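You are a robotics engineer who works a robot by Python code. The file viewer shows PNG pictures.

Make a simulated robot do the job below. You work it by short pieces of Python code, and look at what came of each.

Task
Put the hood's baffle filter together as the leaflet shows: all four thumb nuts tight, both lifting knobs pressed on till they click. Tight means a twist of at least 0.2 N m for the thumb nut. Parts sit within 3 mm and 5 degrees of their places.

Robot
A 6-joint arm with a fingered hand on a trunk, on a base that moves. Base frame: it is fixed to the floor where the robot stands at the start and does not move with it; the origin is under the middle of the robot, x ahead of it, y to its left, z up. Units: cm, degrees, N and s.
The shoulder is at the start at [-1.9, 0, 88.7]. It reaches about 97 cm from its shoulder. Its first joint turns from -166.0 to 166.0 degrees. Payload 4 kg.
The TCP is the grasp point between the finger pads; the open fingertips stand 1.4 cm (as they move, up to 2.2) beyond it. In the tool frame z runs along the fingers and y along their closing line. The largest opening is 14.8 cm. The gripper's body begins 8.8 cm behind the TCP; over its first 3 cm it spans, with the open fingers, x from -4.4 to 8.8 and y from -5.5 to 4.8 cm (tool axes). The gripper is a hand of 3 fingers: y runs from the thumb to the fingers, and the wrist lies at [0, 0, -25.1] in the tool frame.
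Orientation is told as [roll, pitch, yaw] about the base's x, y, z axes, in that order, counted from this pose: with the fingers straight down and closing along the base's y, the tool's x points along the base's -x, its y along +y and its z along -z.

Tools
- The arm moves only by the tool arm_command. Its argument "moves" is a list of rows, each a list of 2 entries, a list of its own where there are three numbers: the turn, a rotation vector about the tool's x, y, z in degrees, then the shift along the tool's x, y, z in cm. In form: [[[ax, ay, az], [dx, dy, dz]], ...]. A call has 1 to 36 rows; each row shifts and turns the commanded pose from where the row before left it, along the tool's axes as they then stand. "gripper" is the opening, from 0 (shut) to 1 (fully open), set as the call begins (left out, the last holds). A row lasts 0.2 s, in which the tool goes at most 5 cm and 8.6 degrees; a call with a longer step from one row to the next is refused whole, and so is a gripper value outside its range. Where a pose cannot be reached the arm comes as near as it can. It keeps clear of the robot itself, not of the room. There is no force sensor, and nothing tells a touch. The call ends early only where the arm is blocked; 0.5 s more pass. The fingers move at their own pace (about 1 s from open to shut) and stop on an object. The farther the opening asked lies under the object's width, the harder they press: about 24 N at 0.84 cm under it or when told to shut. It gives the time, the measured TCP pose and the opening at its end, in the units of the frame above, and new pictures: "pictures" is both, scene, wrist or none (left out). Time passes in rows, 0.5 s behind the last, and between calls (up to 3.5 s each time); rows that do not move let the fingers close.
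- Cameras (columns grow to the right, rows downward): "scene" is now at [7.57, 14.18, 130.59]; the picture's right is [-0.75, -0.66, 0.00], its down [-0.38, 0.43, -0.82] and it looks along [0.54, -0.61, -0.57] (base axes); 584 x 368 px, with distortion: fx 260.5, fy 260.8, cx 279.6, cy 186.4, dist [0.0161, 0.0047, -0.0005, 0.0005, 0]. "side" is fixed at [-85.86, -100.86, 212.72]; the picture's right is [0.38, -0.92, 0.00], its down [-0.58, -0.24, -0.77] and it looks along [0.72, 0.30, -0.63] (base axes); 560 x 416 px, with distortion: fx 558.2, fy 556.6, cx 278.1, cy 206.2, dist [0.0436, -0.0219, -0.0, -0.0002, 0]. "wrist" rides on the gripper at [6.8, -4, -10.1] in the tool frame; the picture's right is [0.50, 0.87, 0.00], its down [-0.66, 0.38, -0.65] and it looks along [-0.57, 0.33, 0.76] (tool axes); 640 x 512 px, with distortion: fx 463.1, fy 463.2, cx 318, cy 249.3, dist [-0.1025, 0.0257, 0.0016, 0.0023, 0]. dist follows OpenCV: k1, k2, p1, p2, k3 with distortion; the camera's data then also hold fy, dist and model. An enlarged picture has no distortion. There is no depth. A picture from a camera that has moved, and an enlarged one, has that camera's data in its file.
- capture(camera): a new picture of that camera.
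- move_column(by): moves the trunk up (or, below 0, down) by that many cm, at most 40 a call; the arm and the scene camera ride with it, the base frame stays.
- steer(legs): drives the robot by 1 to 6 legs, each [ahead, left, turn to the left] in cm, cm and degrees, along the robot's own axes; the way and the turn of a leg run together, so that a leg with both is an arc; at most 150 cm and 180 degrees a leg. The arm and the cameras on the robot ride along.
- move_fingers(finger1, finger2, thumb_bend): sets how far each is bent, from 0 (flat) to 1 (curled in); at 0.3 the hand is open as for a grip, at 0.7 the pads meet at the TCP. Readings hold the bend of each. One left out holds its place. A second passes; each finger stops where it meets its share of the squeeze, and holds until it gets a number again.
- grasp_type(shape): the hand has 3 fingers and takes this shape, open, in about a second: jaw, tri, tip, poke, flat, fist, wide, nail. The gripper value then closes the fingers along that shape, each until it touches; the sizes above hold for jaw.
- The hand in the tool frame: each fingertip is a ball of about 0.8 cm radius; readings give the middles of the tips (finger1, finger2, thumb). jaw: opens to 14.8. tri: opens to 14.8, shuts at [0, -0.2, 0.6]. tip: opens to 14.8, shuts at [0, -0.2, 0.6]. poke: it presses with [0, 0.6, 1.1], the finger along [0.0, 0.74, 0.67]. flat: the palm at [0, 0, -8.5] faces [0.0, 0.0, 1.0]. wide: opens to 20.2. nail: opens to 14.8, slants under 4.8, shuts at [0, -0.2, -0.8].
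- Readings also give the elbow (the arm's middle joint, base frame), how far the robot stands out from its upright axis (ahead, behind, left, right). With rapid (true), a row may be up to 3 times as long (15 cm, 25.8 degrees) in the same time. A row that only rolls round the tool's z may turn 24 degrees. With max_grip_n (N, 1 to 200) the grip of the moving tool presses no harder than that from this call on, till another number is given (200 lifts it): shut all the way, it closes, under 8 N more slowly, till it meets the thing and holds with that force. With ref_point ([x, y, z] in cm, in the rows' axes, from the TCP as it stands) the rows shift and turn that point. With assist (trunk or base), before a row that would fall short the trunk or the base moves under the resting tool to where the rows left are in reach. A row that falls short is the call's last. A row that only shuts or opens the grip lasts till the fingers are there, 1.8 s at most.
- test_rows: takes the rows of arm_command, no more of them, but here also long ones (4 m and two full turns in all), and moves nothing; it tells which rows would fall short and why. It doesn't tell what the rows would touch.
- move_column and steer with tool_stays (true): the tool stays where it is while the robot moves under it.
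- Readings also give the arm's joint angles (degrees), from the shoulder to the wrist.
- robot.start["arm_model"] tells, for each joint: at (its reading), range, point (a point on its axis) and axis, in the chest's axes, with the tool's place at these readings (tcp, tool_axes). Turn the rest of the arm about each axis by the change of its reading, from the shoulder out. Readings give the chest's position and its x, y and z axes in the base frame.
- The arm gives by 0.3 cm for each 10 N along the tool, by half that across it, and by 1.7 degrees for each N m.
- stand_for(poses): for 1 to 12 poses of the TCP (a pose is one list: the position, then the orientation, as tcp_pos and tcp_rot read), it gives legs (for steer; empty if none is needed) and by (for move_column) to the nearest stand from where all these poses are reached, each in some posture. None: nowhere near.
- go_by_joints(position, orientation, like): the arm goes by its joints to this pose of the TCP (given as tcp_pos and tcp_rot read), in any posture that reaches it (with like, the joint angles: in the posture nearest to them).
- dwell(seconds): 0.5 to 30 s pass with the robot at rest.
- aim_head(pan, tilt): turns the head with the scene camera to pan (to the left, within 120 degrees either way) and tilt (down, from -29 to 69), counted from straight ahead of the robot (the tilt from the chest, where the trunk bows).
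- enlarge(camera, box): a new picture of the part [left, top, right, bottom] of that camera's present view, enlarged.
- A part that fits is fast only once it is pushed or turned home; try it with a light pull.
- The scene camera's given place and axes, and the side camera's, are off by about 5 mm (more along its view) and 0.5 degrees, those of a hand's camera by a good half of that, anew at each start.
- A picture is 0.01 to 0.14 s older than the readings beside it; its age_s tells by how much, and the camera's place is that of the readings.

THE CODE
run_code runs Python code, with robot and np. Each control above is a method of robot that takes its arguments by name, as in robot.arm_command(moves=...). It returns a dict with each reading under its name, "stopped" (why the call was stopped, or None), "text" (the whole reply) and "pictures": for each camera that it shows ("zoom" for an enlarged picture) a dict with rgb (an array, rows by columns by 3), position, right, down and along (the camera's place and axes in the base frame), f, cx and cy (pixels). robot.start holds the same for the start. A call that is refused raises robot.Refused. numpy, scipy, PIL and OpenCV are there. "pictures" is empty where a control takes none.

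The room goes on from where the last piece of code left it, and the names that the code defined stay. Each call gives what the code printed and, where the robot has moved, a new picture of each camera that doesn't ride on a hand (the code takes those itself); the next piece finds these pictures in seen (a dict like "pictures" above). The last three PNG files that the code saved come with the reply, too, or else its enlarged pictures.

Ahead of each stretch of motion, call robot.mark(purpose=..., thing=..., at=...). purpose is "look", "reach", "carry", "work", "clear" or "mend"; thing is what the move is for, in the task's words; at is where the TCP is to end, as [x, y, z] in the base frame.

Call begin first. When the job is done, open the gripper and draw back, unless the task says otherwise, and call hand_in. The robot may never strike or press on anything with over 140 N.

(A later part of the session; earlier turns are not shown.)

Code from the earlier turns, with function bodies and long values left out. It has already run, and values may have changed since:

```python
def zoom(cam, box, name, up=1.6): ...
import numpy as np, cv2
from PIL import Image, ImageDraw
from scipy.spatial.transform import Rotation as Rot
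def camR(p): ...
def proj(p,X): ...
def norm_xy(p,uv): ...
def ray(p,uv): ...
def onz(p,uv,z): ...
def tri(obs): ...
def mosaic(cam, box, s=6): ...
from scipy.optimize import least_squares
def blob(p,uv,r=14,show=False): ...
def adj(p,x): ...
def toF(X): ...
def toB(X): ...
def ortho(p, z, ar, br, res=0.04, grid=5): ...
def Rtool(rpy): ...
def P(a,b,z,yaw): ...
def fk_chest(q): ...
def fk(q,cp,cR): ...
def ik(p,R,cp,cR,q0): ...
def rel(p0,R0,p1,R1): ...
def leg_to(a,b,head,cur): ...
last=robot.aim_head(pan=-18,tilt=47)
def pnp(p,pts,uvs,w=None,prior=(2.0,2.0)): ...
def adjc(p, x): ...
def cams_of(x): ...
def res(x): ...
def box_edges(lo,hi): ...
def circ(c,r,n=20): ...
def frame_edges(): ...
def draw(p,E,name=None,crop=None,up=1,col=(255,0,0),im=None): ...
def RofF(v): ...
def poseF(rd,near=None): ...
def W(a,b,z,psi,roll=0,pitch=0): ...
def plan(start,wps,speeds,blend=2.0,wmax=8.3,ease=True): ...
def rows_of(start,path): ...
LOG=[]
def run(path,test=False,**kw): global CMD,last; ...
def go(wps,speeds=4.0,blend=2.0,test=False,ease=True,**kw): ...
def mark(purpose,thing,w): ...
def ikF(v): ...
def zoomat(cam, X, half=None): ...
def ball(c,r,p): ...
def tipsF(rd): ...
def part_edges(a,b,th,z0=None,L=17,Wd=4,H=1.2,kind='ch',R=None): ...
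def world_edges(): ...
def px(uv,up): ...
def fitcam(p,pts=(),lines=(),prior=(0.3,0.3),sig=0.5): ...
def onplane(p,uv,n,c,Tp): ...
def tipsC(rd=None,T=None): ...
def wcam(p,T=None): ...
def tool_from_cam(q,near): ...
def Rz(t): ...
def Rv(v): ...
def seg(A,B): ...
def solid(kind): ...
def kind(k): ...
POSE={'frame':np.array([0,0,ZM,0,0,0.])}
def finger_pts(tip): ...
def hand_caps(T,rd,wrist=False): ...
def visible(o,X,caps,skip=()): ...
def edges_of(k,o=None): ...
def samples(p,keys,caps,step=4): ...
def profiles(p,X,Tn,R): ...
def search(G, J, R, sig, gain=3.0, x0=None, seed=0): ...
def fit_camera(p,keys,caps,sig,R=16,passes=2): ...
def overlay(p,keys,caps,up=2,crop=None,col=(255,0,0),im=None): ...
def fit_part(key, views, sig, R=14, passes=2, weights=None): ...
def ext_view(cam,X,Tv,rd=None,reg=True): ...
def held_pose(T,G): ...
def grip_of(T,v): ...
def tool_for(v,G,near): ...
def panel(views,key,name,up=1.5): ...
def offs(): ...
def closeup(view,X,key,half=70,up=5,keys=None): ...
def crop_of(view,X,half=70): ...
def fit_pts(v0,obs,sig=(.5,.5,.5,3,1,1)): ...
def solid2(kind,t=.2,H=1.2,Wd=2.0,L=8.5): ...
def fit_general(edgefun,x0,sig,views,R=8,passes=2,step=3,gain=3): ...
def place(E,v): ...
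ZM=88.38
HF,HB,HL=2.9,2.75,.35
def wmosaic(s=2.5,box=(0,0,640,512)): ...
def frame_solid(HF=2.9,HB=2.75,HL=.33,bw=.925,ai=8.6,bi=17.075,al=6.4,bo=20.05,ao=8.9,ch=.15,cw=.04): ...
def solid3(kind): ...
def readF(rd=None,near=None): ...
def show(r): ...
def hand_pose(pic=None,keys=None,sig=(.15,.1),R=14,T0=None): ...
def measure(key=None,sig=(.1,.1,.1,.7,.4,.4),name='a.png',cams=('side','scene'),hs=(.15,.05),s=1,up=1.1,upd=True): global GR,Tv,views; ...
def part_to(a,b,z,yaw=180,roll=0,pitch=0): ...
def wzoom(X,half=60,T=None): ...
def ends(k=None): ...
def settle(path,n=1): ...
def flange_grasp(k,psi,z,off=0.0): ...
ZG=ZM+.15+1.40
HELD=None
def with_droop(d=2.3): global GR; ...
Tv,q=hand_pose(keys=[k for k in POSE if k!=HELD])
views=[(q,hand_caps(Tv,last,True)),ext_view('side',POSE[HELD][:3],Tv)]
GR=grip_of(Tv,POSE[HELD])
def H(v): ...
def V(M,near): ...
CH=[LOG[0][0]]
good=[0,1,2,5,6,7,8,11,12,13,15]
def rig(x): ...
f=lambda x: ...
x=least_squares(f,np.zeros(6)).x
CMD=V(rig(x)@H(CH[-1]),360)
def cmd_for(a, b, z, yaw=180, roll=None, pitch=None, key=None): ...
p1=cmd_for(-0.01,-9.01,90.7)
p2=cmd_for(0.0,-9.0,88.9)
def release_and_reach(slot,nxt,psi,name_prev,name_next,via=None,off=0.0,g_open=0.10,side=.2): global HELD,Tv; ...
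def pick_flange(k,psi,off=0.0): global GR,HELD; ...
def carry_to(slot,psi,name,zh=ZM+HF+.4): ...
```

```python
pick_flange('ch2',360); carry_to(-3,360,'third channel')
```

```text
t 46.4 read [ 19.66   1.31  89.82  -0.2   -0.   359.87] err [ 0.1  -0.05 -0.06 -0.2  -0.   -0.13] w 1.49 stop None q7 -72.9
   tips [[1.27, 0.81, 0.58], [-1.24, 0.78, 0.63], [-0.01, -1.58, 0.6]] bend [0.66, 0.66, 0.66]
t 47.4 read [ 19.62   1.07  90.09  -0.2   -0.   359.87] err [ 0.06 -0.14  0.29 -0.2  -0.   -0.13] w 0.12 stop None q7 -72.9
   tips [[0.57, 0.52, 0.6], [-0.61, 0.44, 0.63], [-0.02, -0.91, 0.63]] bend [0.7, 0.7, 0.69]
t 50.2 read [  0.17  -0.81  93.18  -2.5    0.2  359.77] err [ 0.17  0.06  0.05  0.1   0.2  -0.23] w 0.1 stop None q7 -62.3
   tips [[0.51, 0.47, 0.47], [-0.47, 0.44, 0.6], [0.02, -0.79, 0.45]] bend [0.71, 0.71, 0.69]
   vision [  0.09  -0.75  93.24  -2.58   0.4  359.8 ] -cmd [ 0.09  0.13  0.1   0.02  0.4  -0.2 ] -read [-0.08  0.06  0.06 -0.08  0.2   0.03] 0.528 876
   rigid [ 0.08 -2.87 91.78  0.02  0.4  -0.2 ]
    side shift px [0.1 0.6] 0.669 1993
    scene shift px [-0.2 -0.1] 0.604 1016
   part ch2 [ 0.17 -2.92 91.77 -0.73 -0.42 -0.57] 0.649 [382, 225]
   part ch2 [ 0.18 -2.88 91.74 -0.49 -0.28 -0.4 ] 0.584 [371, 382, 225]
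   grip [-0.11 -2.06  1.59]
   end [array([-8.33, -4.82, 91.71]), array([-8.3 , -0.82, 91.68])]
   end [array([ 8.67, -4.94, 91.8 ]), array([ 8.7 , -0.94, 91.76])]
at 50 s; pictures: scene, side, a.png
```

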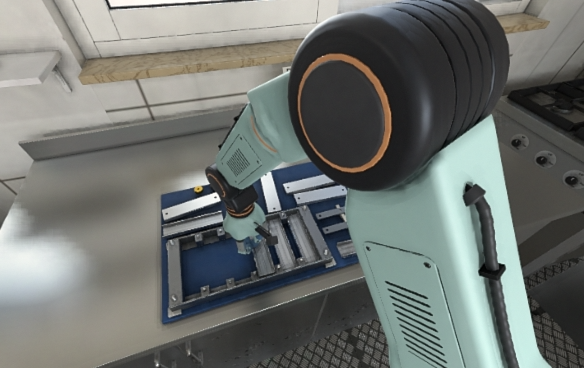

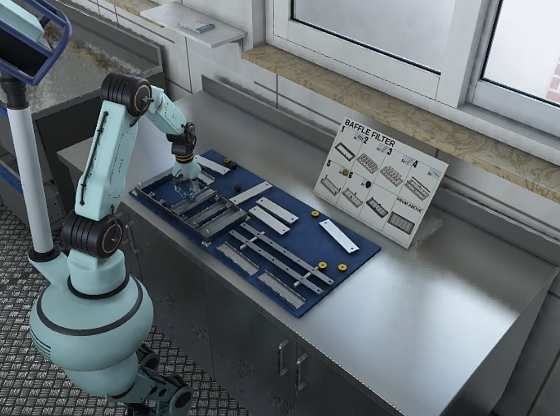

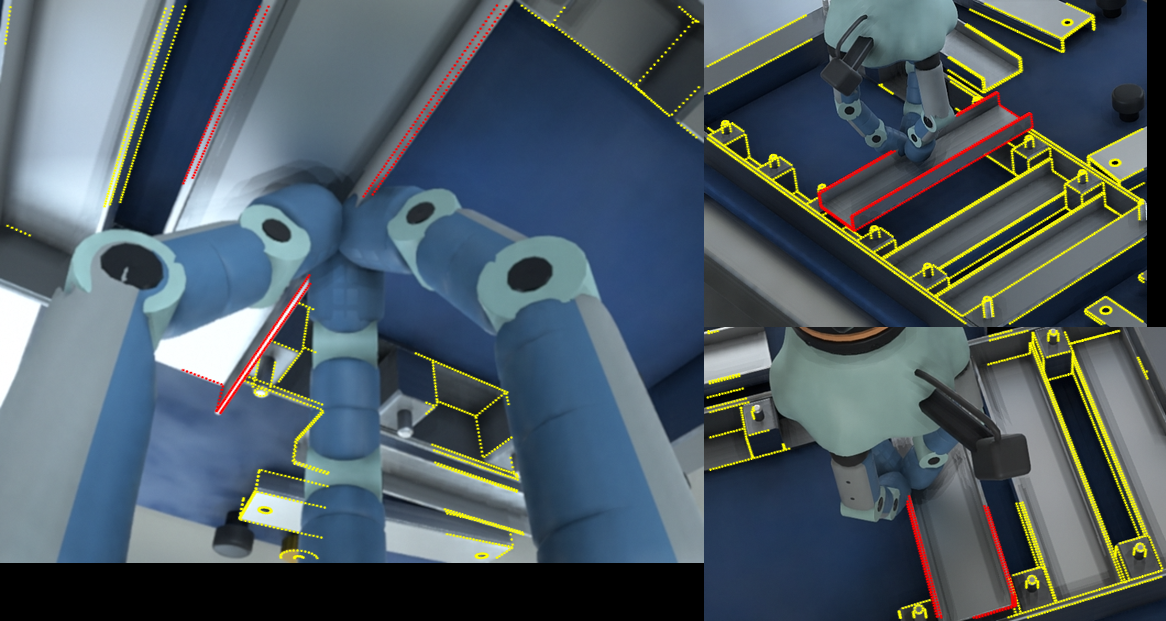

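```python
UF=[np.array([.866,.5,0]),np.array([-.866,.5,0]),np.array([0,-1.,0])]
def finger_pts(tip,u):
    r=float(np.array(tip)@u); t=(r-1.6)/6.6
    return [u*3.8+[0,0,-9.2],u*(4.7+1.94*t)+[0,0,-4.15-.85*t*t],u*(3.2+4.62*t)+[0,0,-1.2-.65*t],u*r+[0,0,tip[2]]]
def hand_caps(T,rd,wrist=False):
    R=RofF(T); f=lambda x:T[:3]+R@np.array(x,float); C=[]
    for tip,u in zip(rd['fingertips'],UF):
        q=finger_pts(tip,u); C+=[(f(q[0]),f(q[1]),1.35),(f(q[1]),f(q[2]),1.25),(f(q[2]),f(q[3]),1.15)]
    if not wrist:
        el=toF(rd['elbow']); sh=toF(np.array(rd['chest position'])+np.array(rd['chest axes']).T@[3,0,0])
        C+=[(f([0,0,-12]),f([0,0,-13]),5.8),(f([0,0,-13]),f([0,0,-25]),5),(f([4,-2.4,-12]),f([7.3,-4.3,-11]),2.1),(f([0,0,-25]),el,7),(el,sh,8)]
    return C
def dip(slot,da=0.0,db=0.0):
    yaw=180*np.round(POSE[HELD][5]/180)
    p1=cmd_for(da,slot+db,91.5,yaw); p2=cmd_for(da,slot+db,90.4,yaw)
    run([p1,p1,(p1+p2)/2,p2],pictures='wrist')
    measure(s=1,sig=(.1,.1,.1,1,1.5,.4),up=.9); ends()
def seat(slot,da=0.0,db=0.0):
    yaw=180*np.round(POSE[HELD][5]/180)
    p1=cmd_for(da,slot+db,POSE[HELD][2],yaw); p2=cmd_for(da,slot+db,88.88,yaw)
    go([p1,p2],[.15,.45],blend=0,ease=False,pictures='wrist')
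    measure(s=1,sig=(.1,.1,.1,1,1.5,.4),up=.9); ends()
dip(-3,.04,-.02)
```

```text
t 51.3 read [ -0.16  -0.88  91.97  -2.7   -0.3  360.27] err [ 0.    0.14  0.17 -0.1  -0.3  -0.13] w 0.1 stop None q7 -61.7
   tips [[0.48, 0.41, 0.52], [-0.5, 0.49, 0.46], [0.03, -0.72, 0.45]] bend [0.71, 0.71, 0.69]
   vision [ -0.2   -0.92  92.02  -2.77  -0.16 360.35] -cmd [-0.04  0.09  0.22 -0.17 -0.16 -0.05] -read [-0.04 -0.05  0.05 -0.07  0.14  0.08] 0.535 924
   rigid [-0.07 -3.06 90.53 -0.67 -0.84  0.16]
    side shift px [0.3 0.4] 0.66 2031
    scene shift px [ 0.5 -0.4] 0.606 923
   part ch2 [-0.07 -3.06 90.58 -2.01 -0.58  0.01] 0.686 [319, 176]
   part ch2 [-0.05 -3.04 90.58 -1.79 -0.56 -0.03] 0.615 [358, 319, 175]
   grip [-0.13 -2.05  1.54]
   end [array([-8.55, -5.04, 90.56]), array([-8.55, -1.04, 90.43])]
   end [array([ 8.45, -5.04, 90.72]), array([ 8.45, -1.05, 90.6 ])]
at 51 s; pictures: scene, side, a.png
```

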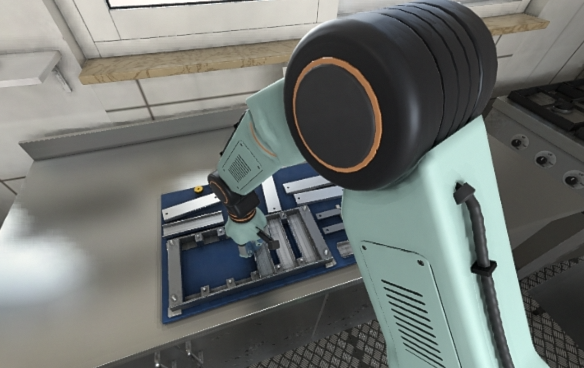

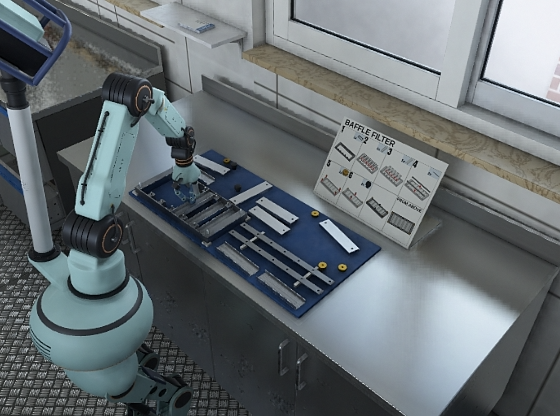

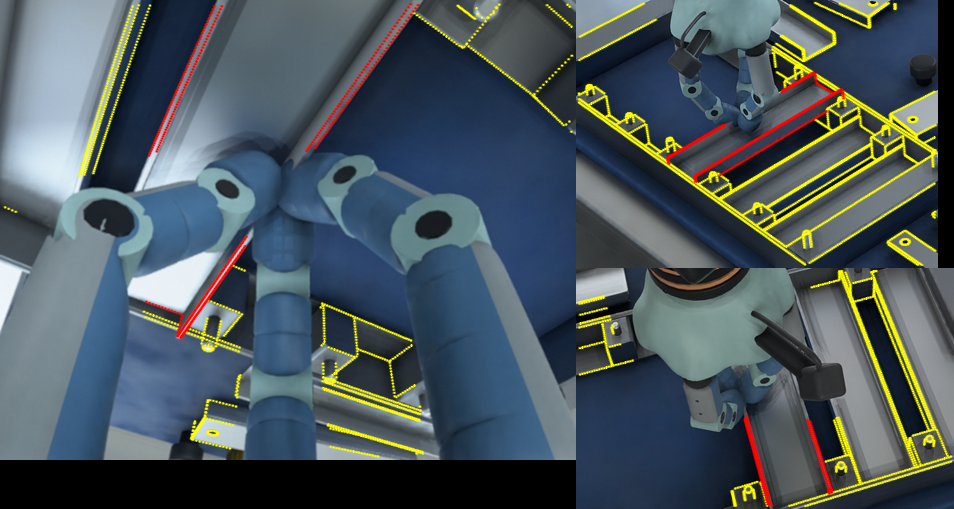

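```python
seat(-3,-.01,-.01)
```

```text
t 52.5 read [ -0.1   -1.04  90.15  -2.6   -0.3  360.17] err [ 0.01 -0.06  0.05 -0.   -0.3  -0.26] w 0.1 stop None q7 -61.3
   tips [[0.48, 0.41, 0.52], [-0.5, 0.49, 0.46], [0.03, -0.72, 0.45]] bend [0.71, 0.71, 0.69]
   vision [ -0.17  -0.95  90.31  -2.64  -0.21 360.29] -cmd [-0.06  0.03  0.21 -0.04 -0.21 -0.13] -read [-0.07  0.09  0.16 -0.04  0.09  0.13] 0.503 840
   rigid [-0.03 -3.07 88.86 -1.66 -0.61 -0.08]
    side shift px [0.3 0.4] 0.656 1977
    scene shift px [-0.3  0.3] 0.6 945
   part ch2 [-0.08 -3.08 88.88 -1.51 -0.51 -0.06] 0.66 [249, 152]
   part ch2 [-0.03 -3.06 88.88 -1.18 -0.37 -0.02] 0.614 [359, 249, 154]
   grip [-0.12 -2.04  1.53]
   end [array([-8.54, -5.05, 88.86]), array([-8.53, -1.06, 88.78])]
   end [array([ 8.46, -5.06, 88.97]), array([ 8.47, -1.06, 88.89])]
at 52 s; pictures: scene, side, a.png
```

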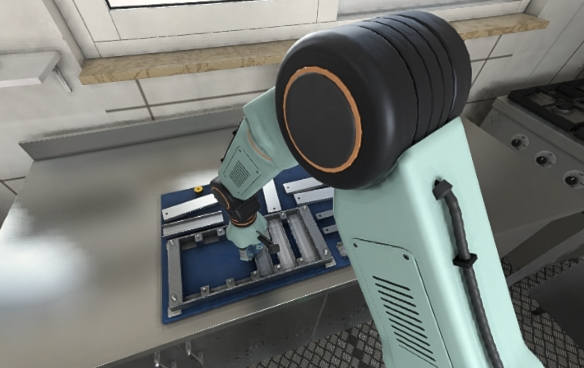

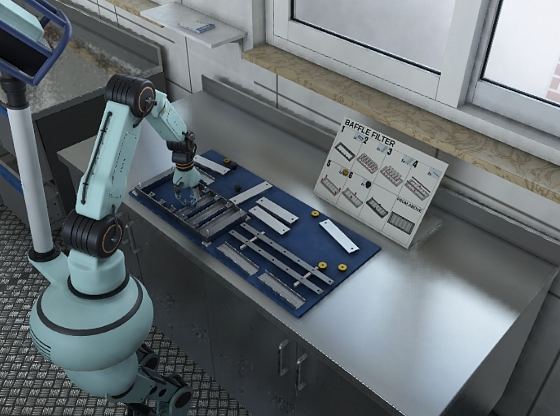

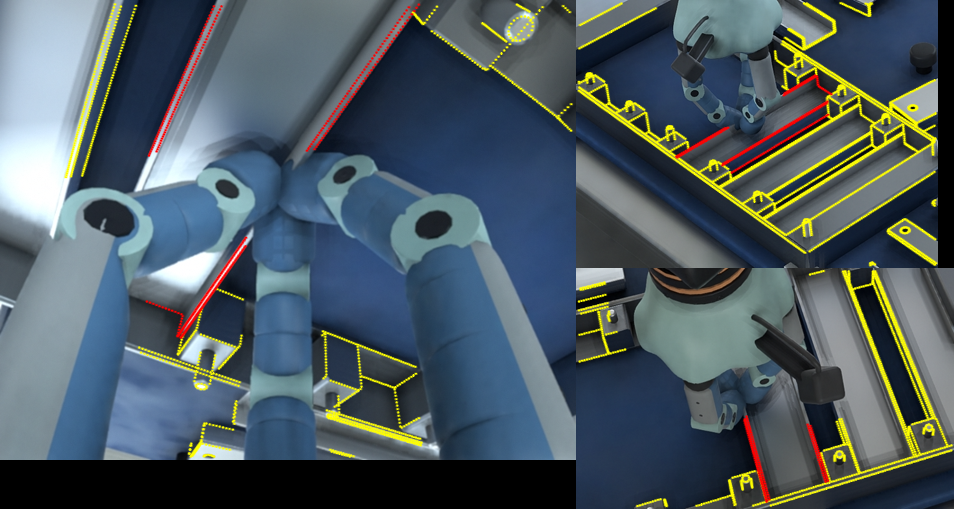

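```python
POSE['ch1'][:2]=[13.74,13.30]
release_and_reach(-3,'ch1',270,'third channel','fourth channel')
```

```text
t 53.9 read [ -0.14  -0.84  94.48  -0.3   -0.3  360.17] err [-0.02 -0.06  0.18 -0.3  -0.3  -0.26] w 1.34 stop None q7 -66.4
   tips [[1.28, 0.81, 0.57], [-1.29, 0.74, 0.61], [-0.04, -1.53, 0.64]] bend [0.66, 0.66, 0.66]
t 57.3 read [ 16.25  13.11  91.79   0.3   -0.2  270.17] err [ 0.26 -0.19 -0.04  0.3  -0.2   0.17] w 1.37 stop None q7 28.4
   tips [[1.28, 0.81, 0.57], [-1.29, 0.74, 0.61], [-0.04, -1.53, 0.64]] bend [0.66, 0.66, 0.66]
   vision [ 16.2   13.26  91.76   0.47  -0.15 270.25] -cmd [ 0.2  -0.04 -0.07  0.47 -0.15  0.25] -read [-0.05  0.15 -0.03  0.17  0.05  0.08] 0.578 787
at 57 s; pictures: scene, side, a.png
```

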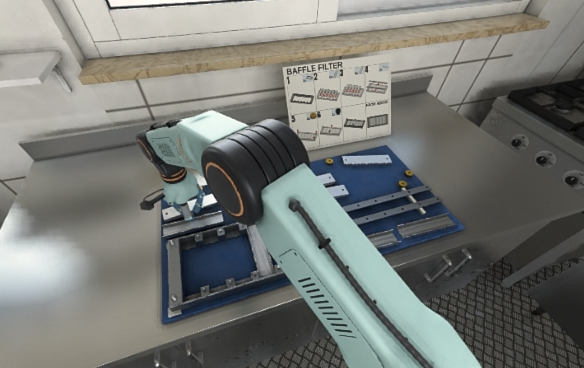

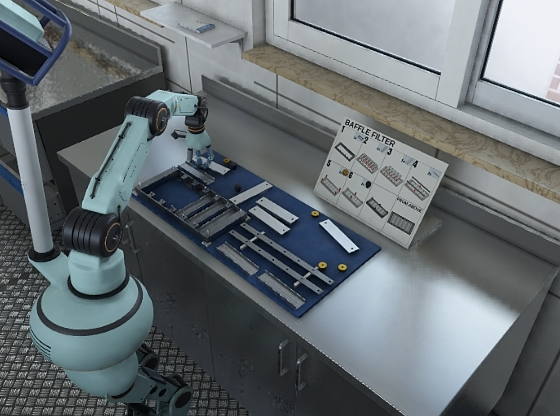

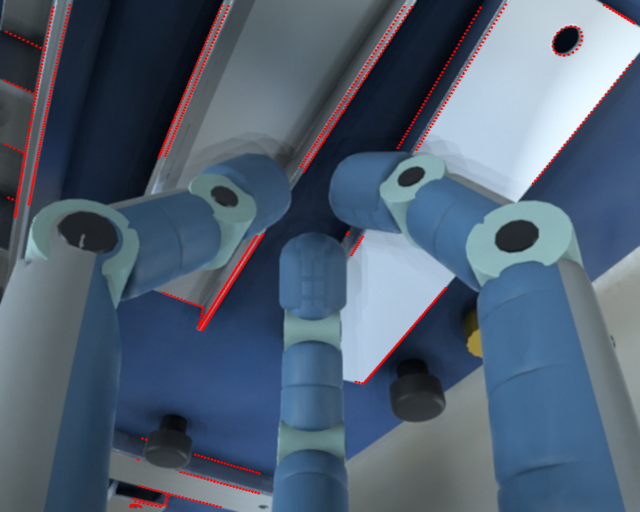

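```python
pick_flange('ch1',270); carry_to(15,180,'fourth channel')
```

```text
t 58.3 read [ 15.79  13.28  90.21   0.3   -0.2  270.17] err [-0.   -0.06  0.21  0.3  -0.2   0.17] w 1.37 stop None q7 28.7
   tips [[1.28, 0.81, 0.57], [-1.29, 0.74, 0.61], [-0.04, -1.53, 0.64]] bend [0.66, 0.66, 0.66]
t 59.4 read [ 15.69  13.22  90.04   0.1   -0.2  269.77] err [ 0.05 -0.12  0.12  0.1  -0.2  -0.23] w 0.11 stop None q7 29.3
   tips [[0.6, 0.54, 0.52], [-0.62, 0.5, 0.48], [0.02, -0.84, 0.57]] bend [0.7, 0.71, 0.7]
t 63.1 read [  0.14  12.8   93.24  -2.5    0.   179.77] err [ 0.14 -0.07  0.11  0.1   0.   -0.23] w 0.11 stop None q7 126.0
   tips [[0.61, 0.43, 0.46], [-0.56, 0.52, 0.36], [0.02, -0.84, 0.57]] bend [0.71, 0.71, 0.7]
   vision [  0.19  12.85  93.35  -2.53   0.02 179.79] -cmd [ 0.19 -0.02  0.22  0.07  0.02 -0.21] -read [ 0.06  0.05  0.11 -0.03  0.02  0.02] 0.467 511
   rigid [ 0.2  14.98 91.89 -0.07 -0.02 -0.21]
    side shift px [0.3 0.5] 0.62 1258
    scene shift px [ 0.3 -0.7] 0.574 368
   part ch1 [ 0.01 14.94 91.84 -0.13 -0.68  2.53] 0.672 [252, 213]
   part ch1 [-0.03 14.94 91.84 -0.74 -0.42  2.73] 0.63 [353, 251, 213]
   grip [-0.23 -2.02  1.6 ]
   end [array([-8.42, 12.54, 91.8 ]), array([-8.61, 16.54, 91.75])]
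   end [array([ 8.56, 13.35, 91.93]), array([ 8.37, 17.35, 91.88])]
at 63 s; pictures: scene, side, a.png
```

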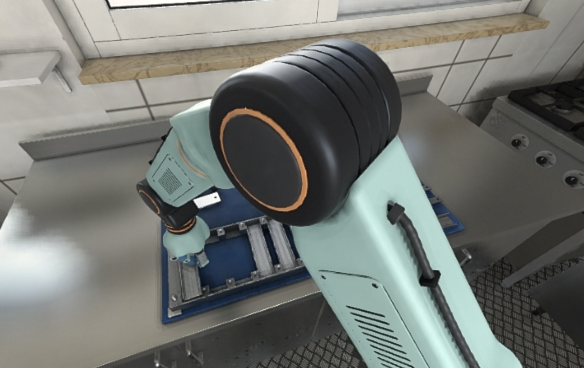

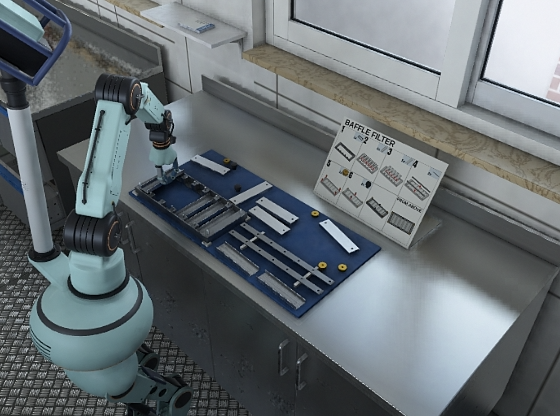

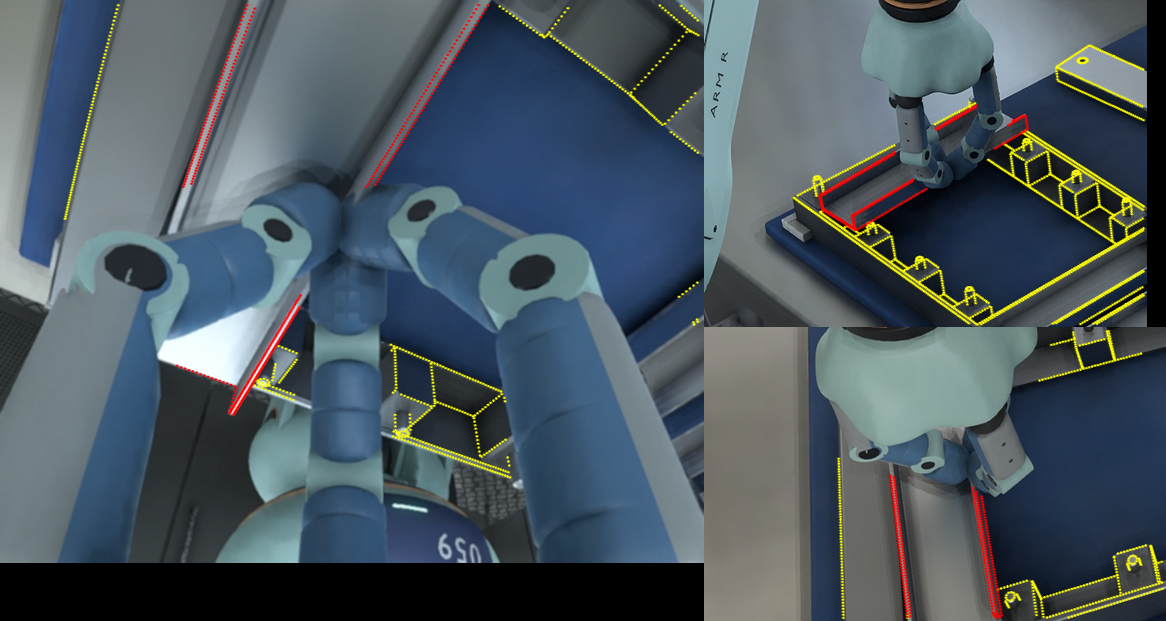

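```python
measure(s=2,name=None); ends()
v=POSE[HELD]; e1=v[:3]+[-8,0,0]; e2=v[:3]+[8,0,0]
Image.fromarray(np.hstack([closeup(views[1],e1,HELD,60,4),closeup(views[1],e2,HELD,60,4),closeup(views[0],e1+[0,-2,0],HELD,160,1.5)])).save('b.png')
```

```text
vision [  0.17  12.87  93.34  -2.52   0.17 179.85] -cmd [ 0.17 -0.    0.21  0.08  0.17 -0.15] -read [ 0.04  0.07  0.1  -0.02  0.17  0.08] 0.505 1022
   rigid [-0.05 14.96 91.83 -0.75 -0.56  2.79]
    side shift px [0.2 0.3] 0.629 1287
    scene shift px [ 0.3 -0.7] 0.581 365
   part ch1 [ 0.03 14.95 91.82 -0.17 -0.69  2.59] 0.677 [248, 226]
   part ch1 [-0.02 14.95 91.84 -1.02 -0.48  2.81] 0.594 [734, 247, 225]
   grip [-0.2  -2.01  1.59]
   end [array([-8.41, 12.54, 91.8 ]), array([-8.6 , 16.54, 91.73])]
   end [array([ 8.57, 13.37, 91.94]), array([ 8.37, 17.37, 91.87])]
at 63 s; pictures: b.png
```

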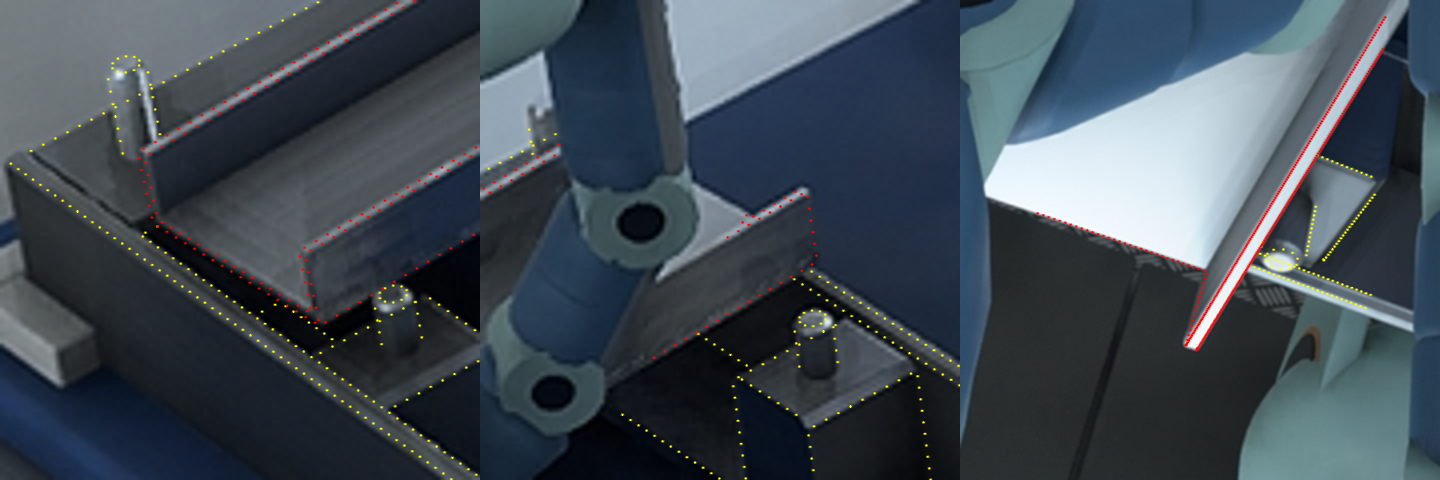

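```python
POSE[HELD]=np.array([0.0,14.95,91.83,-.6,-.55,2.72])
p0=cmd_for(0,14.98,91.7,0); p1=cmd_for(0,14.98,91.5,0); p2=cmd_for(0,14.98,90.4,0)
run([p0,p1,p1,(p1+p2)/2,p2],pictures='wrist')
measure(s=1,sig=(.1,.1,.1,1,1.5,.6),up=.9); ends()
```

```text
t 64.4 read [ -0.03  12.94  91.8   -2.4    0.1  177.27] err [ 0.06  0.03  0.1   0.2   0.1  -0.01] w 0.11 stop None q7 128.8
   tips [[0.61, 0.43, 0.46], [-0.56, 0.52, 0.36], [0.02, -0.84, 0.57]] bend [0.71, 0.71, 0.7]
   vision [  0.1   12.92  91.89  -2.47   0.11 177.34] -cmd [0.2  0.01 0.18 0.13 0.11 0.06] -read [ 0.14 -0.02  0.09 -0.07  0.01  0.07] 0.504 460
   rigid [ 0.   15.   90.38 -1.07 -0.42  0.29]
    side shift px [0.2 0.3] 0.626 1349
    scene shift px [ 0.7 -0.2] 0.564 380
   part ch1 [ 0.04 15.   90.36 -1.07 -2.92  0.21] 0.704 [173, 190]
   part ch1 [ 0.03 15.01 90.36 -1.1  -2.96  0.21] 0.649 [365, 173, 190]
   grip [-0.17 -2.02  1.62]
   end [array([-8.45, 12.97, 89.96]), array([-8.46, 16.97, 89.88])]
   end [array([ 8.52, 13.04, 90.83]), array([ 8.51, 17.04, 90.76])]
at 64 s; pictures: scene, side, a.png
```

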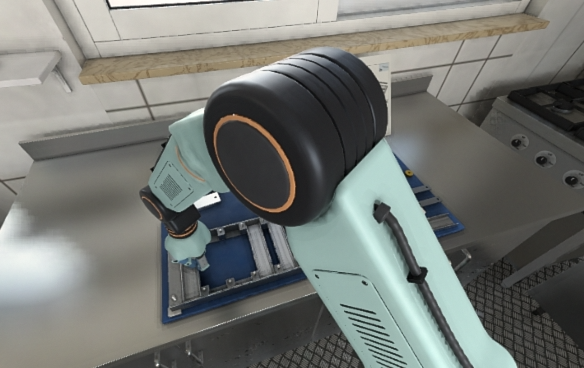

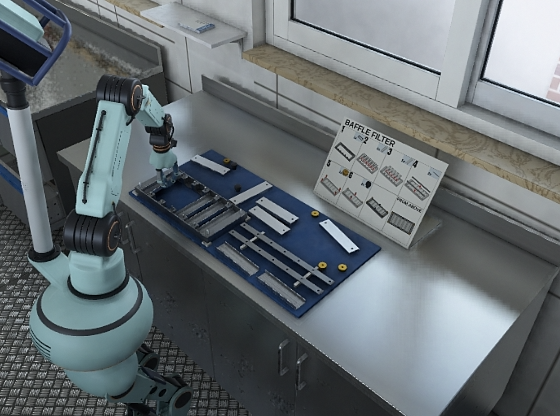

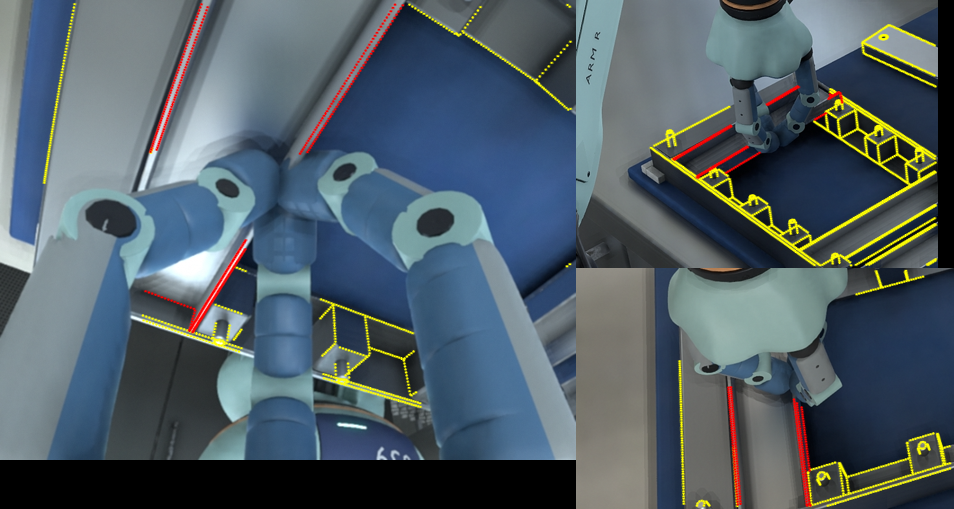

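```python
seat(15,0,-.01)
```

```text
t 65.7 read [ -0.11  12.9   90.26  -2.5    0.1  177.17] err [0.03 0.01 0.03 0.1  0.1  0.1 ] w 0.1 stop None q7 128.9
   tips [[0.61, 0.43, 0.46], [-0.45, 0.55, 0.38], [0.02, -0.84, 0.57]] bend [0.7, 0.71, 0.7]
   vision [  0.09  12.92  90.28  -2.54   0.18 177.25] -cmd [0.23 0.03 0.05 0.06 0.18 0.18] -read [ 0.2   0.02  0.02 -0.04  0.08  0.08] 0.48 593
   rigid [ 0.03 15.01 88.75 -1.03 -3.03  0.12]
    side shift px [0.3 0.1] 0.63 1490
    scene shift px [ 0.6 -0.1] 0.526 466
   part ch1 [ 0.04 15.01 88.76 -1.22 -0.17  0.26] 0.549 [127, 165]
   part ch1 [-0.03 15.   88.79 -1.26 -0.43  0.2 ] 0.532 [355, 127, 165]
   grip [-0.22 -2.    1.58]
   end [array([-8.52, 12.97, 88.77]), array([-8.53, 16.97, 88.68])]
   end [array([ 8.48, 13.03, 88.9 ]), array([ 8.47, 17.03, 88.81])]
at 66 s; pictures: scene, side, a.png
```

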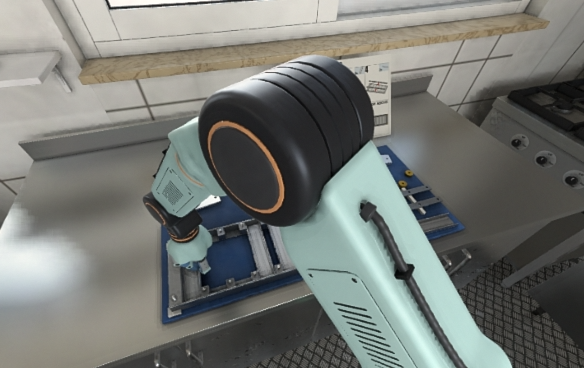

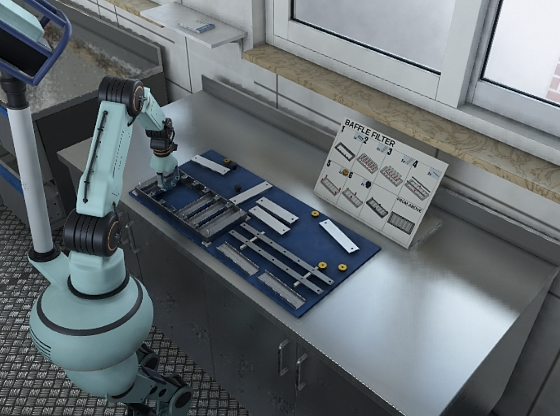

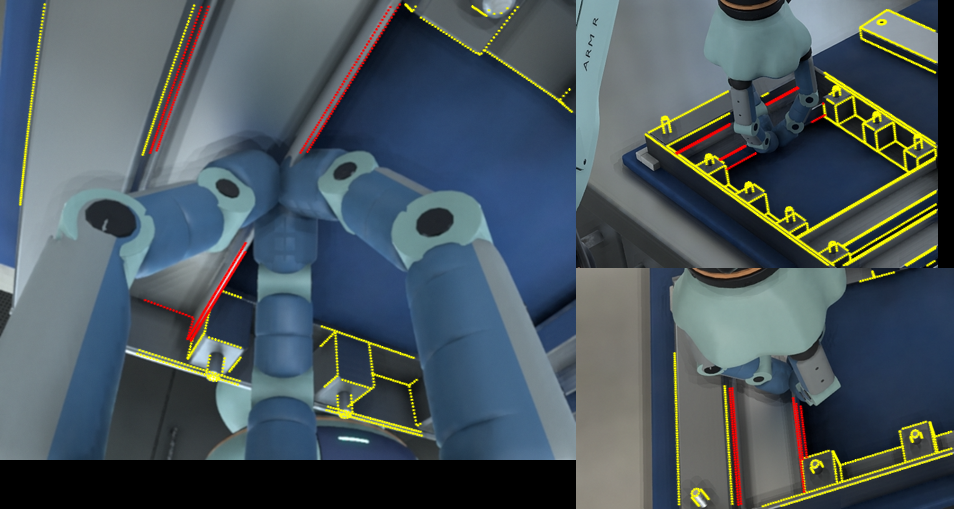

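```python
POSE['ch5'][5]=87.35; POSE['ch6'][5]=87.85
print(ikF(flange_grasp('ch6',87.85,ZG)),ikF(flange_grasp('ch5',87.35,ZG)),ikF(flange_grasp('ch5',87.35,ZG+6)))
release_and_reach(15,'ch6',87.85,'fourth channel','fifth channel')
```

```text
(array([ 47.1,  31.1,   0. , 108.3,   9.2,  35.9, 128.1]), np.float64(0.0)) (array([ 26.2,  18.9,   0. , 130.7,   8. ,  24. , 149.5]), np.float64(0.0)) (array([ 26.8,  10.4,   0. , 129.2,   5.9,  33.9, 151.4]), np.float64(0.0))
t 67.1 read [ -0.17  12.66  94.59   0.2    0.1  176.77] err [-0.03 -0.03  0.29  0.2   0.1  -0.3 ] w 1.52 stop None q7 132.1
   tips [[1.24, 0.8, 0.58], [-1.31, 0.83, 0.55], [0.03, -1.49, 0.53]] bend [0.66, 0.66, 0.66]
t 71.4 read [ -9.42 -50.83  91.89   0.2    0.1   87.57] err [-0.07 -0.05  0.06  0.2   0.1  -0.28] w 1.52 stop None q7 129.2
   tips [[1.24, 0.8, 0.58], [-1.31, 0.83, 0.55], [0.03, -1.49, 0.53]] bend [0.66, 0.66, 0.66]
   vision [ -9.41 -50.92  91.83  -0.08  -0.03  87.61] -cmd [-0.05 -0.15  0.   -0.08 -0.03 -0.24] -read [ 0.02 -0.09 -0.06 -0.28 -0.13  0.04] 0.518 642
at 71 s; pictures: scene, side, a.png
```

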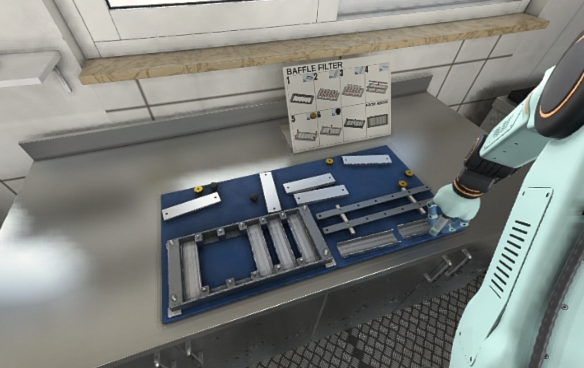

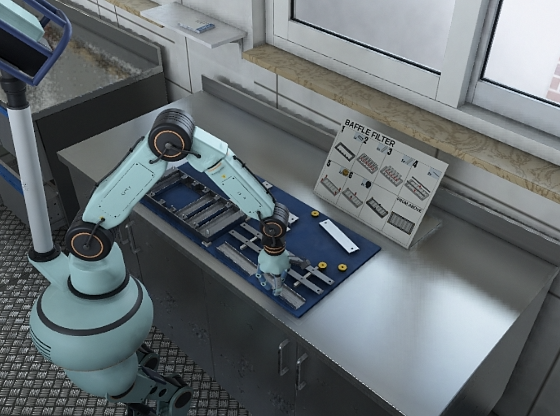

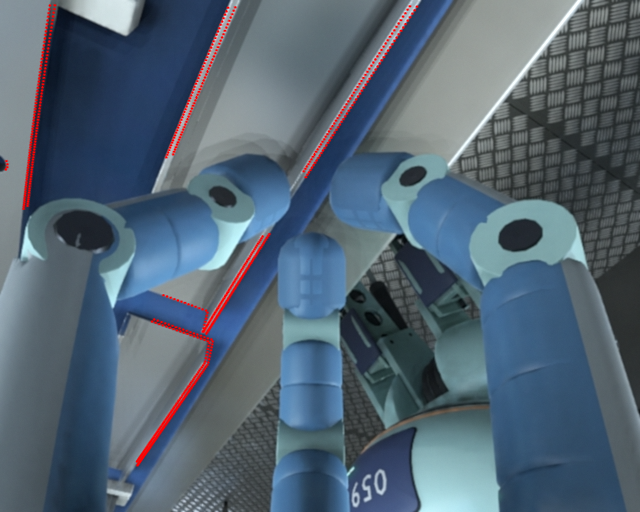

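```python
pick_flange('ch6',87.85); carry_to(9,180,'fifth channel')
```

```text
t 72.6 read [ -9.46 -50.63  90.01   0.2    0.1   87.67] err [-0.16 -0.    0.08  0.2   0.1  -0.18] w 1.53 stop None q7 128.9
   tips [[1.24, 0.8, 0.58], [-1.31, 0.83, 0.55], [0.03, -1.49, 0.53]] bend [0.66, 0.66, 0.66]
t 73.6 read [ -9.26 -50.74  89.94   0.1    0.2   87.67] err [-0.11 -0.1   0.09  0.1   0.2  -0.18] w 0.24 stop None q7 128.9
   tips [[0.6, 0.42, 0.52], [-0.54, 0.4, 0.46], [-0.07, -0.72, 0.52]] bend [0.71, 0.71, 0.69]
t 78.2 read [ -0.17   6.68  93.1   -2.6    0.3  179.77] err [-0.17 -0.19 -0.03 -0.    0.3  -0.23] w 0.27 stop None q7 118.9
   tips [[0.51, 0.48, 0.37], [-0.54, 0.4, 0.46], [-0.07, -0.72, 0.52]] bend [0.71, 0.71, 0.69]
   vision [  0.02   6.79  93.07  -2.57   0.17 179.83] -cmd [ 0.02 -0.09 -0.07  0.03  0.17 -0.17] -read [ 0.18  0.1  -0.03  0.03 -0.13  0.07] 0.511 748
   rigid [  0.03   8.91  91.61   0.03   0.17 179.83]
    side shift px [0.2 0.3] 0.649 1730
    scene shift px [ 0.9 -0.9] 0.578 1125
   part ch6 [ -0.     8.95  91.58  -0.22   0.25 179.57] 0.654 [260, 237]
   part ch6 [ -0.03   8.93  91.61   0.5    0.21 179.47] 0.619 [364, 261, 235]
   grip [-0.06 -2.08  1.55]
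   end [array([ 8.49, 10.85, 91.63]), array([ 8.45,  6.85, 91.66])]
   end [array([-8.51, 11.01, 91.57]), array([-8.55,  7.01, 91.6 ])]
at 78 s; pictures: scene, side, a.png
```

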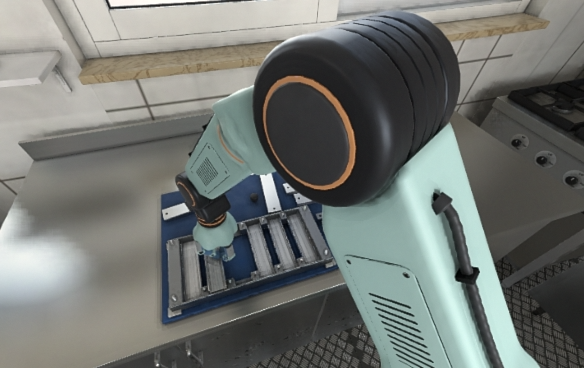

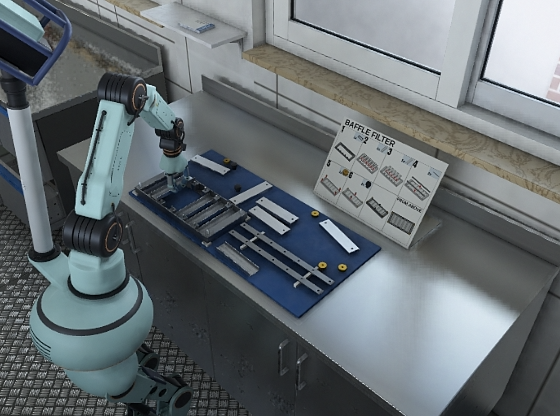

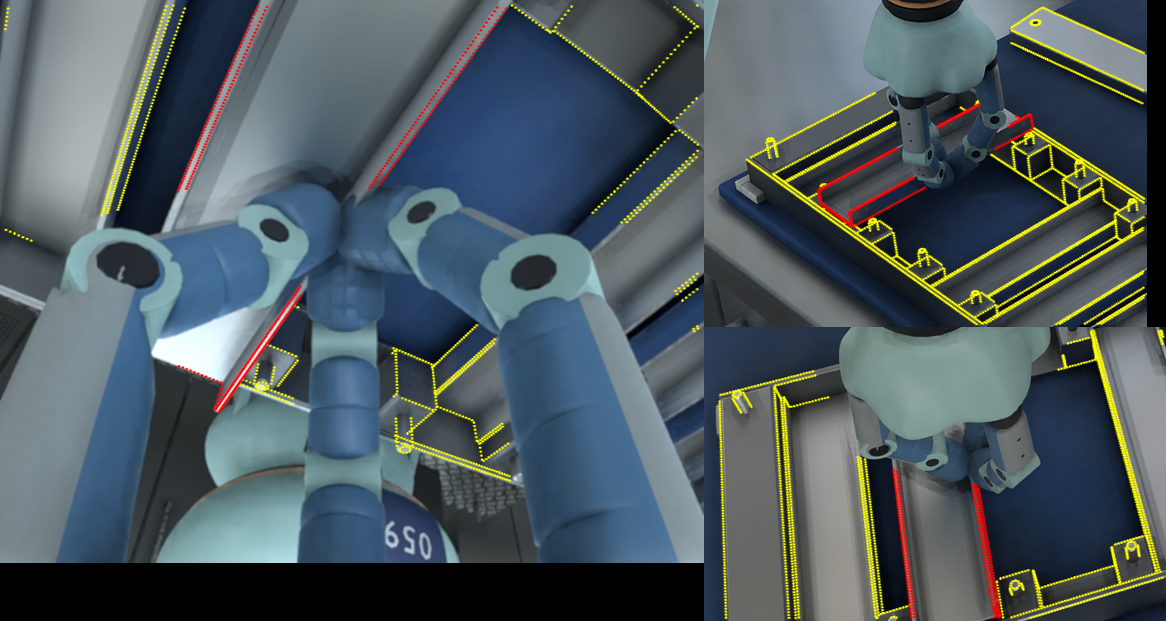

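```python
POSE[HELD][5]=179.52
dip(9,0,0)
```

```text
t 79.5 read [  0.15   6.99  92.01  -2.7    0.4  180.37] err [ 0.1   0.04  0.09 -0.1   0.4  -0.11] w 0.27 stop None q7 118.5
   tips [[0.51, 0.48, 0.37], [-0.54, 0.4, 0.46], [-0.07, -0.72, 0.52]] bend [0.71, 0.71, 0.69]
   vision [  0.35   6.96  92.    -2.7    0.34 180.4 ] -cmd [ 0.3   0.02  0.08 -0.1   0.34 -0.08] -read [ 0.2  -0.03 -0.01  0.   -0.06  0.03] 0.512 776
   rigid [   0.29    9.11   90.56    0.37    0.38 -179.96]
    side shift px [0.  0.6] 0.644 1821
    scene shift px [ 0.9 -1. ] 0.577 1121
   part ch6 [   0.43    9.11   90.52   -0.12    5.9  -179.99] 0.645 [184, 224]
   part ch6 [   0.34    9.09   90.54    0.68    5.74 -179.93] 0.633 [394, 179, 220]
   grip [-0.01 -2.06  1.56]
   end [array([ 8.8 , 11.1 , 91.37]), array([ 8.8 ,  7.1 , 91.41])]
   end [array([-8.12, 11.08, 89.66]), array([-8.12,  7.08, 89.71])]
at 79 s; pictures: scene, side, a.png
```

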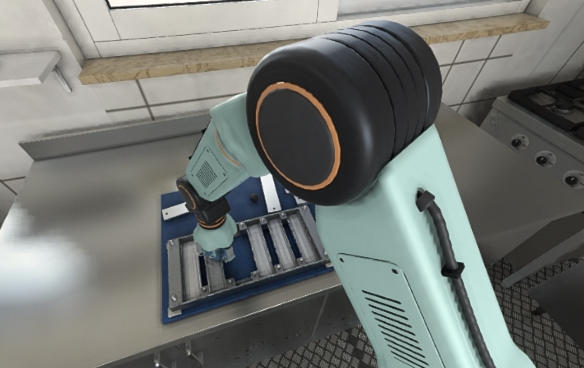

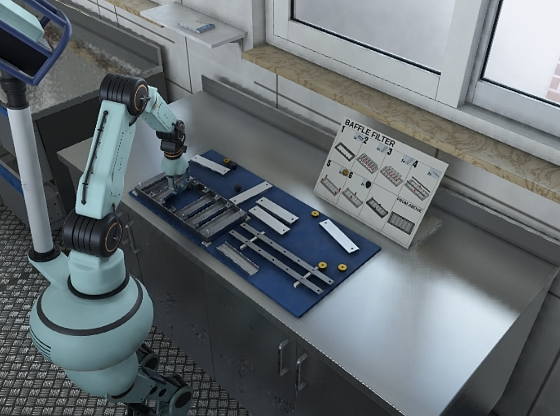

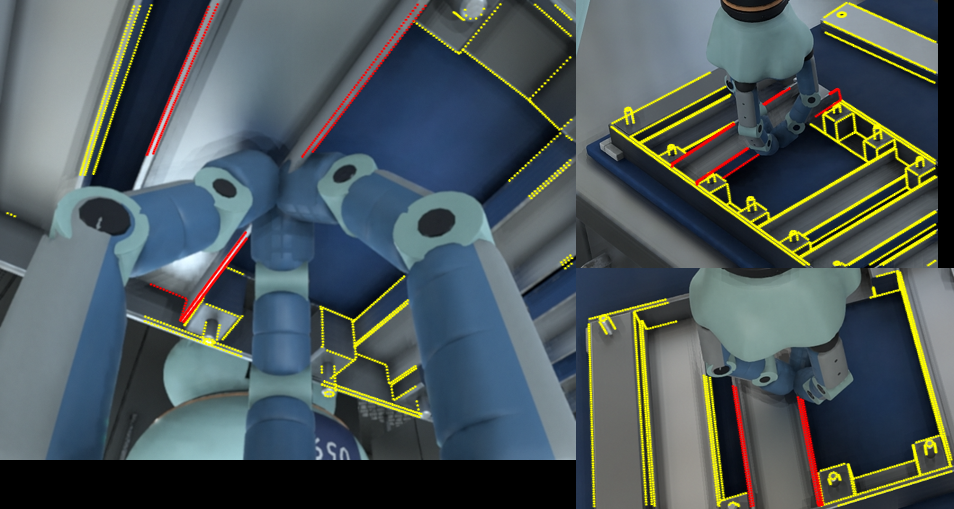

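```python
mark('mend','fifth channel',CMD+[-.3,-.08,-.4,0,0,0])
p1=CMD+[-.3,-.08,0,0,0,0]
run([(CMD+p1)/2,p1,p1],pictures='wrist')
measure(s=1,sig=(.1,.1,.1,1,1.5,.4),up=.9); ends()
```

```text
t 80.2 read [ -0.13   6.81  92.04  -2.7    0.4  180.37] err [ 0.12 -0.06  0.12 -0.1   0.4  -0.11] w 0.27 stop None q7 118.5
   tips [[0.51, 0.48, 0.37], [-0.54, 0.4, 0.46], [-0.07, -0.72, 0.52]] bend [0.71, 0.71, 0.69]
   vision [  0.1    6.84  91.95  -2.72   0.37 180.4 ] -cmd [ 0.35 -0.02  0.03 -0.12  0.37 -0.08] -read [ 0.22  0.04 -0.09 -0.02 -0.03  0.03] 0.515 758
   rigid [   0.09    8.97   90.49    0.65    5.77 -179.93]
    side shift px [0.3 0.2] 0.648 1844
    scene shift px [ 0.6 -0.7] 0.574 1136
   part ch6 [   0.15    8.99   90.47   -0.25    5.9  -180.05] 0.667 [178, 195]
   part ch6 [   0.13    8.97   90.49    0.82    5.68 -179.95] 0.633 [394, 178, 197]
   grip [ 0.04 -2.06  1.56]
   end [array([ 8.59, 10.98, 91.31]), array([ 8.59,  6.98, 91.36])]
   end [array([-8.33, 10.97, 89.62]), array([-8.33,  6.97, 89.68])]
at 80 s; pictures: scene, side, a.png
```

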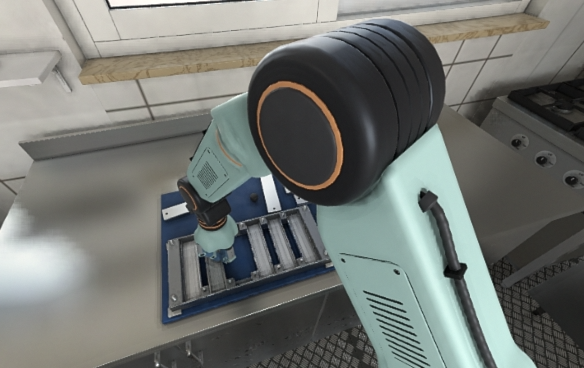

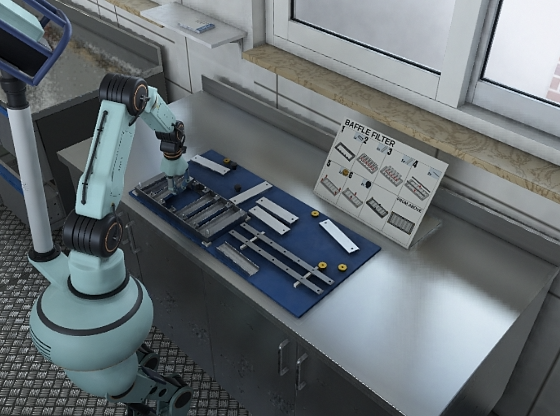

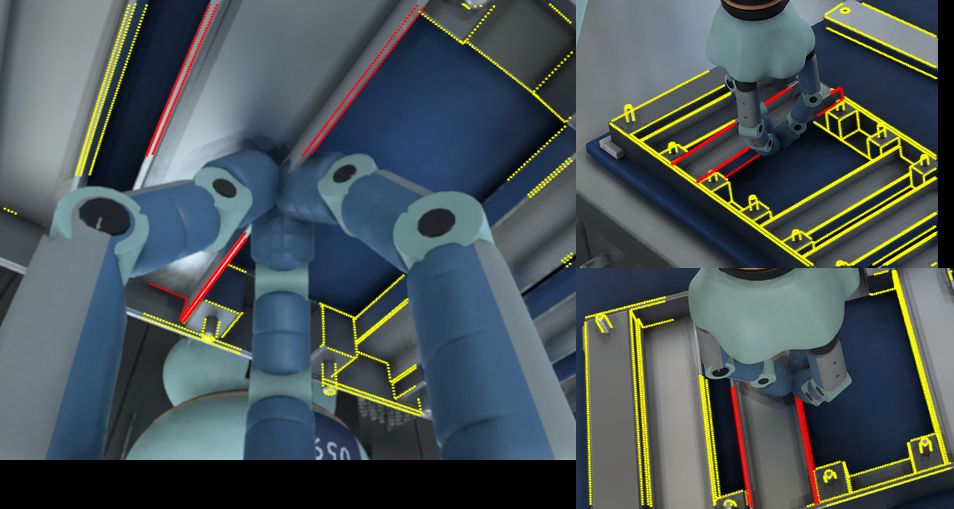

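```python
mark('carry','fifth channel',CMD+[-.05,0,-1.6,0,0,0])
p1=CMD+[-.11,.02,0,0,0,0]; p2=p1+[0,0,-.8,0,0,0]
run([p1,p1,(p1+p2)/2,p2],pictures='wrist')
measure(s=1,sig=(.1,.1,.1,1,1.5,.4),up=.9); ends()
```

```text
t 81.2 read [ -0.13   6.79  91.08  -2.7    0.2  180.37] err [ 0.23 -0.09 -0.04 -0.1   0.2  -0.11] w 0.28 stop None q7 118.7
   tips [[0.51, 0.44, 0.57], [-0.54, 0.4, 0.46], [-0.07, -0.72, 0.52]] bend [0.71, 0.71, 0.69]
   vision [ -0.03   6.9   91.17  -2.69   0.18 180.38] -cmd [ 0.33  0.02  0.05 -0.09  0.18 -0.1 ] -read [ 0.1   0.11  0.09  0.01 -0.02  0.01] 0.519 753
   rigid [   0.      9.03   89.71    0.85    5.49 -179.97]
    side shift px [0.2 0.2] 0.642 1891
    scene shift px [ 0.8 -0.6] 0.565 1143
   part ch6 [  -0.05    9.05   89.69   -0.51   -1.84 -180.09] 0.72 [180, 214]
   part ch6 [  -0.07    9.04   89.71    0.2    -1.73 -180.06] 0.654 [352, 182, 212]
   grip [-0.03 -2.07  1.56]
   end [array([ 8.43, 11.03, 89.45]), array([ 8.42,  7.03, 89.46])]
   end [array([-8.57, 11.05, 89.96]), array([-8.57,  7.05, 89.97])]
at 81 s; pictures: scene, side, a.png
```

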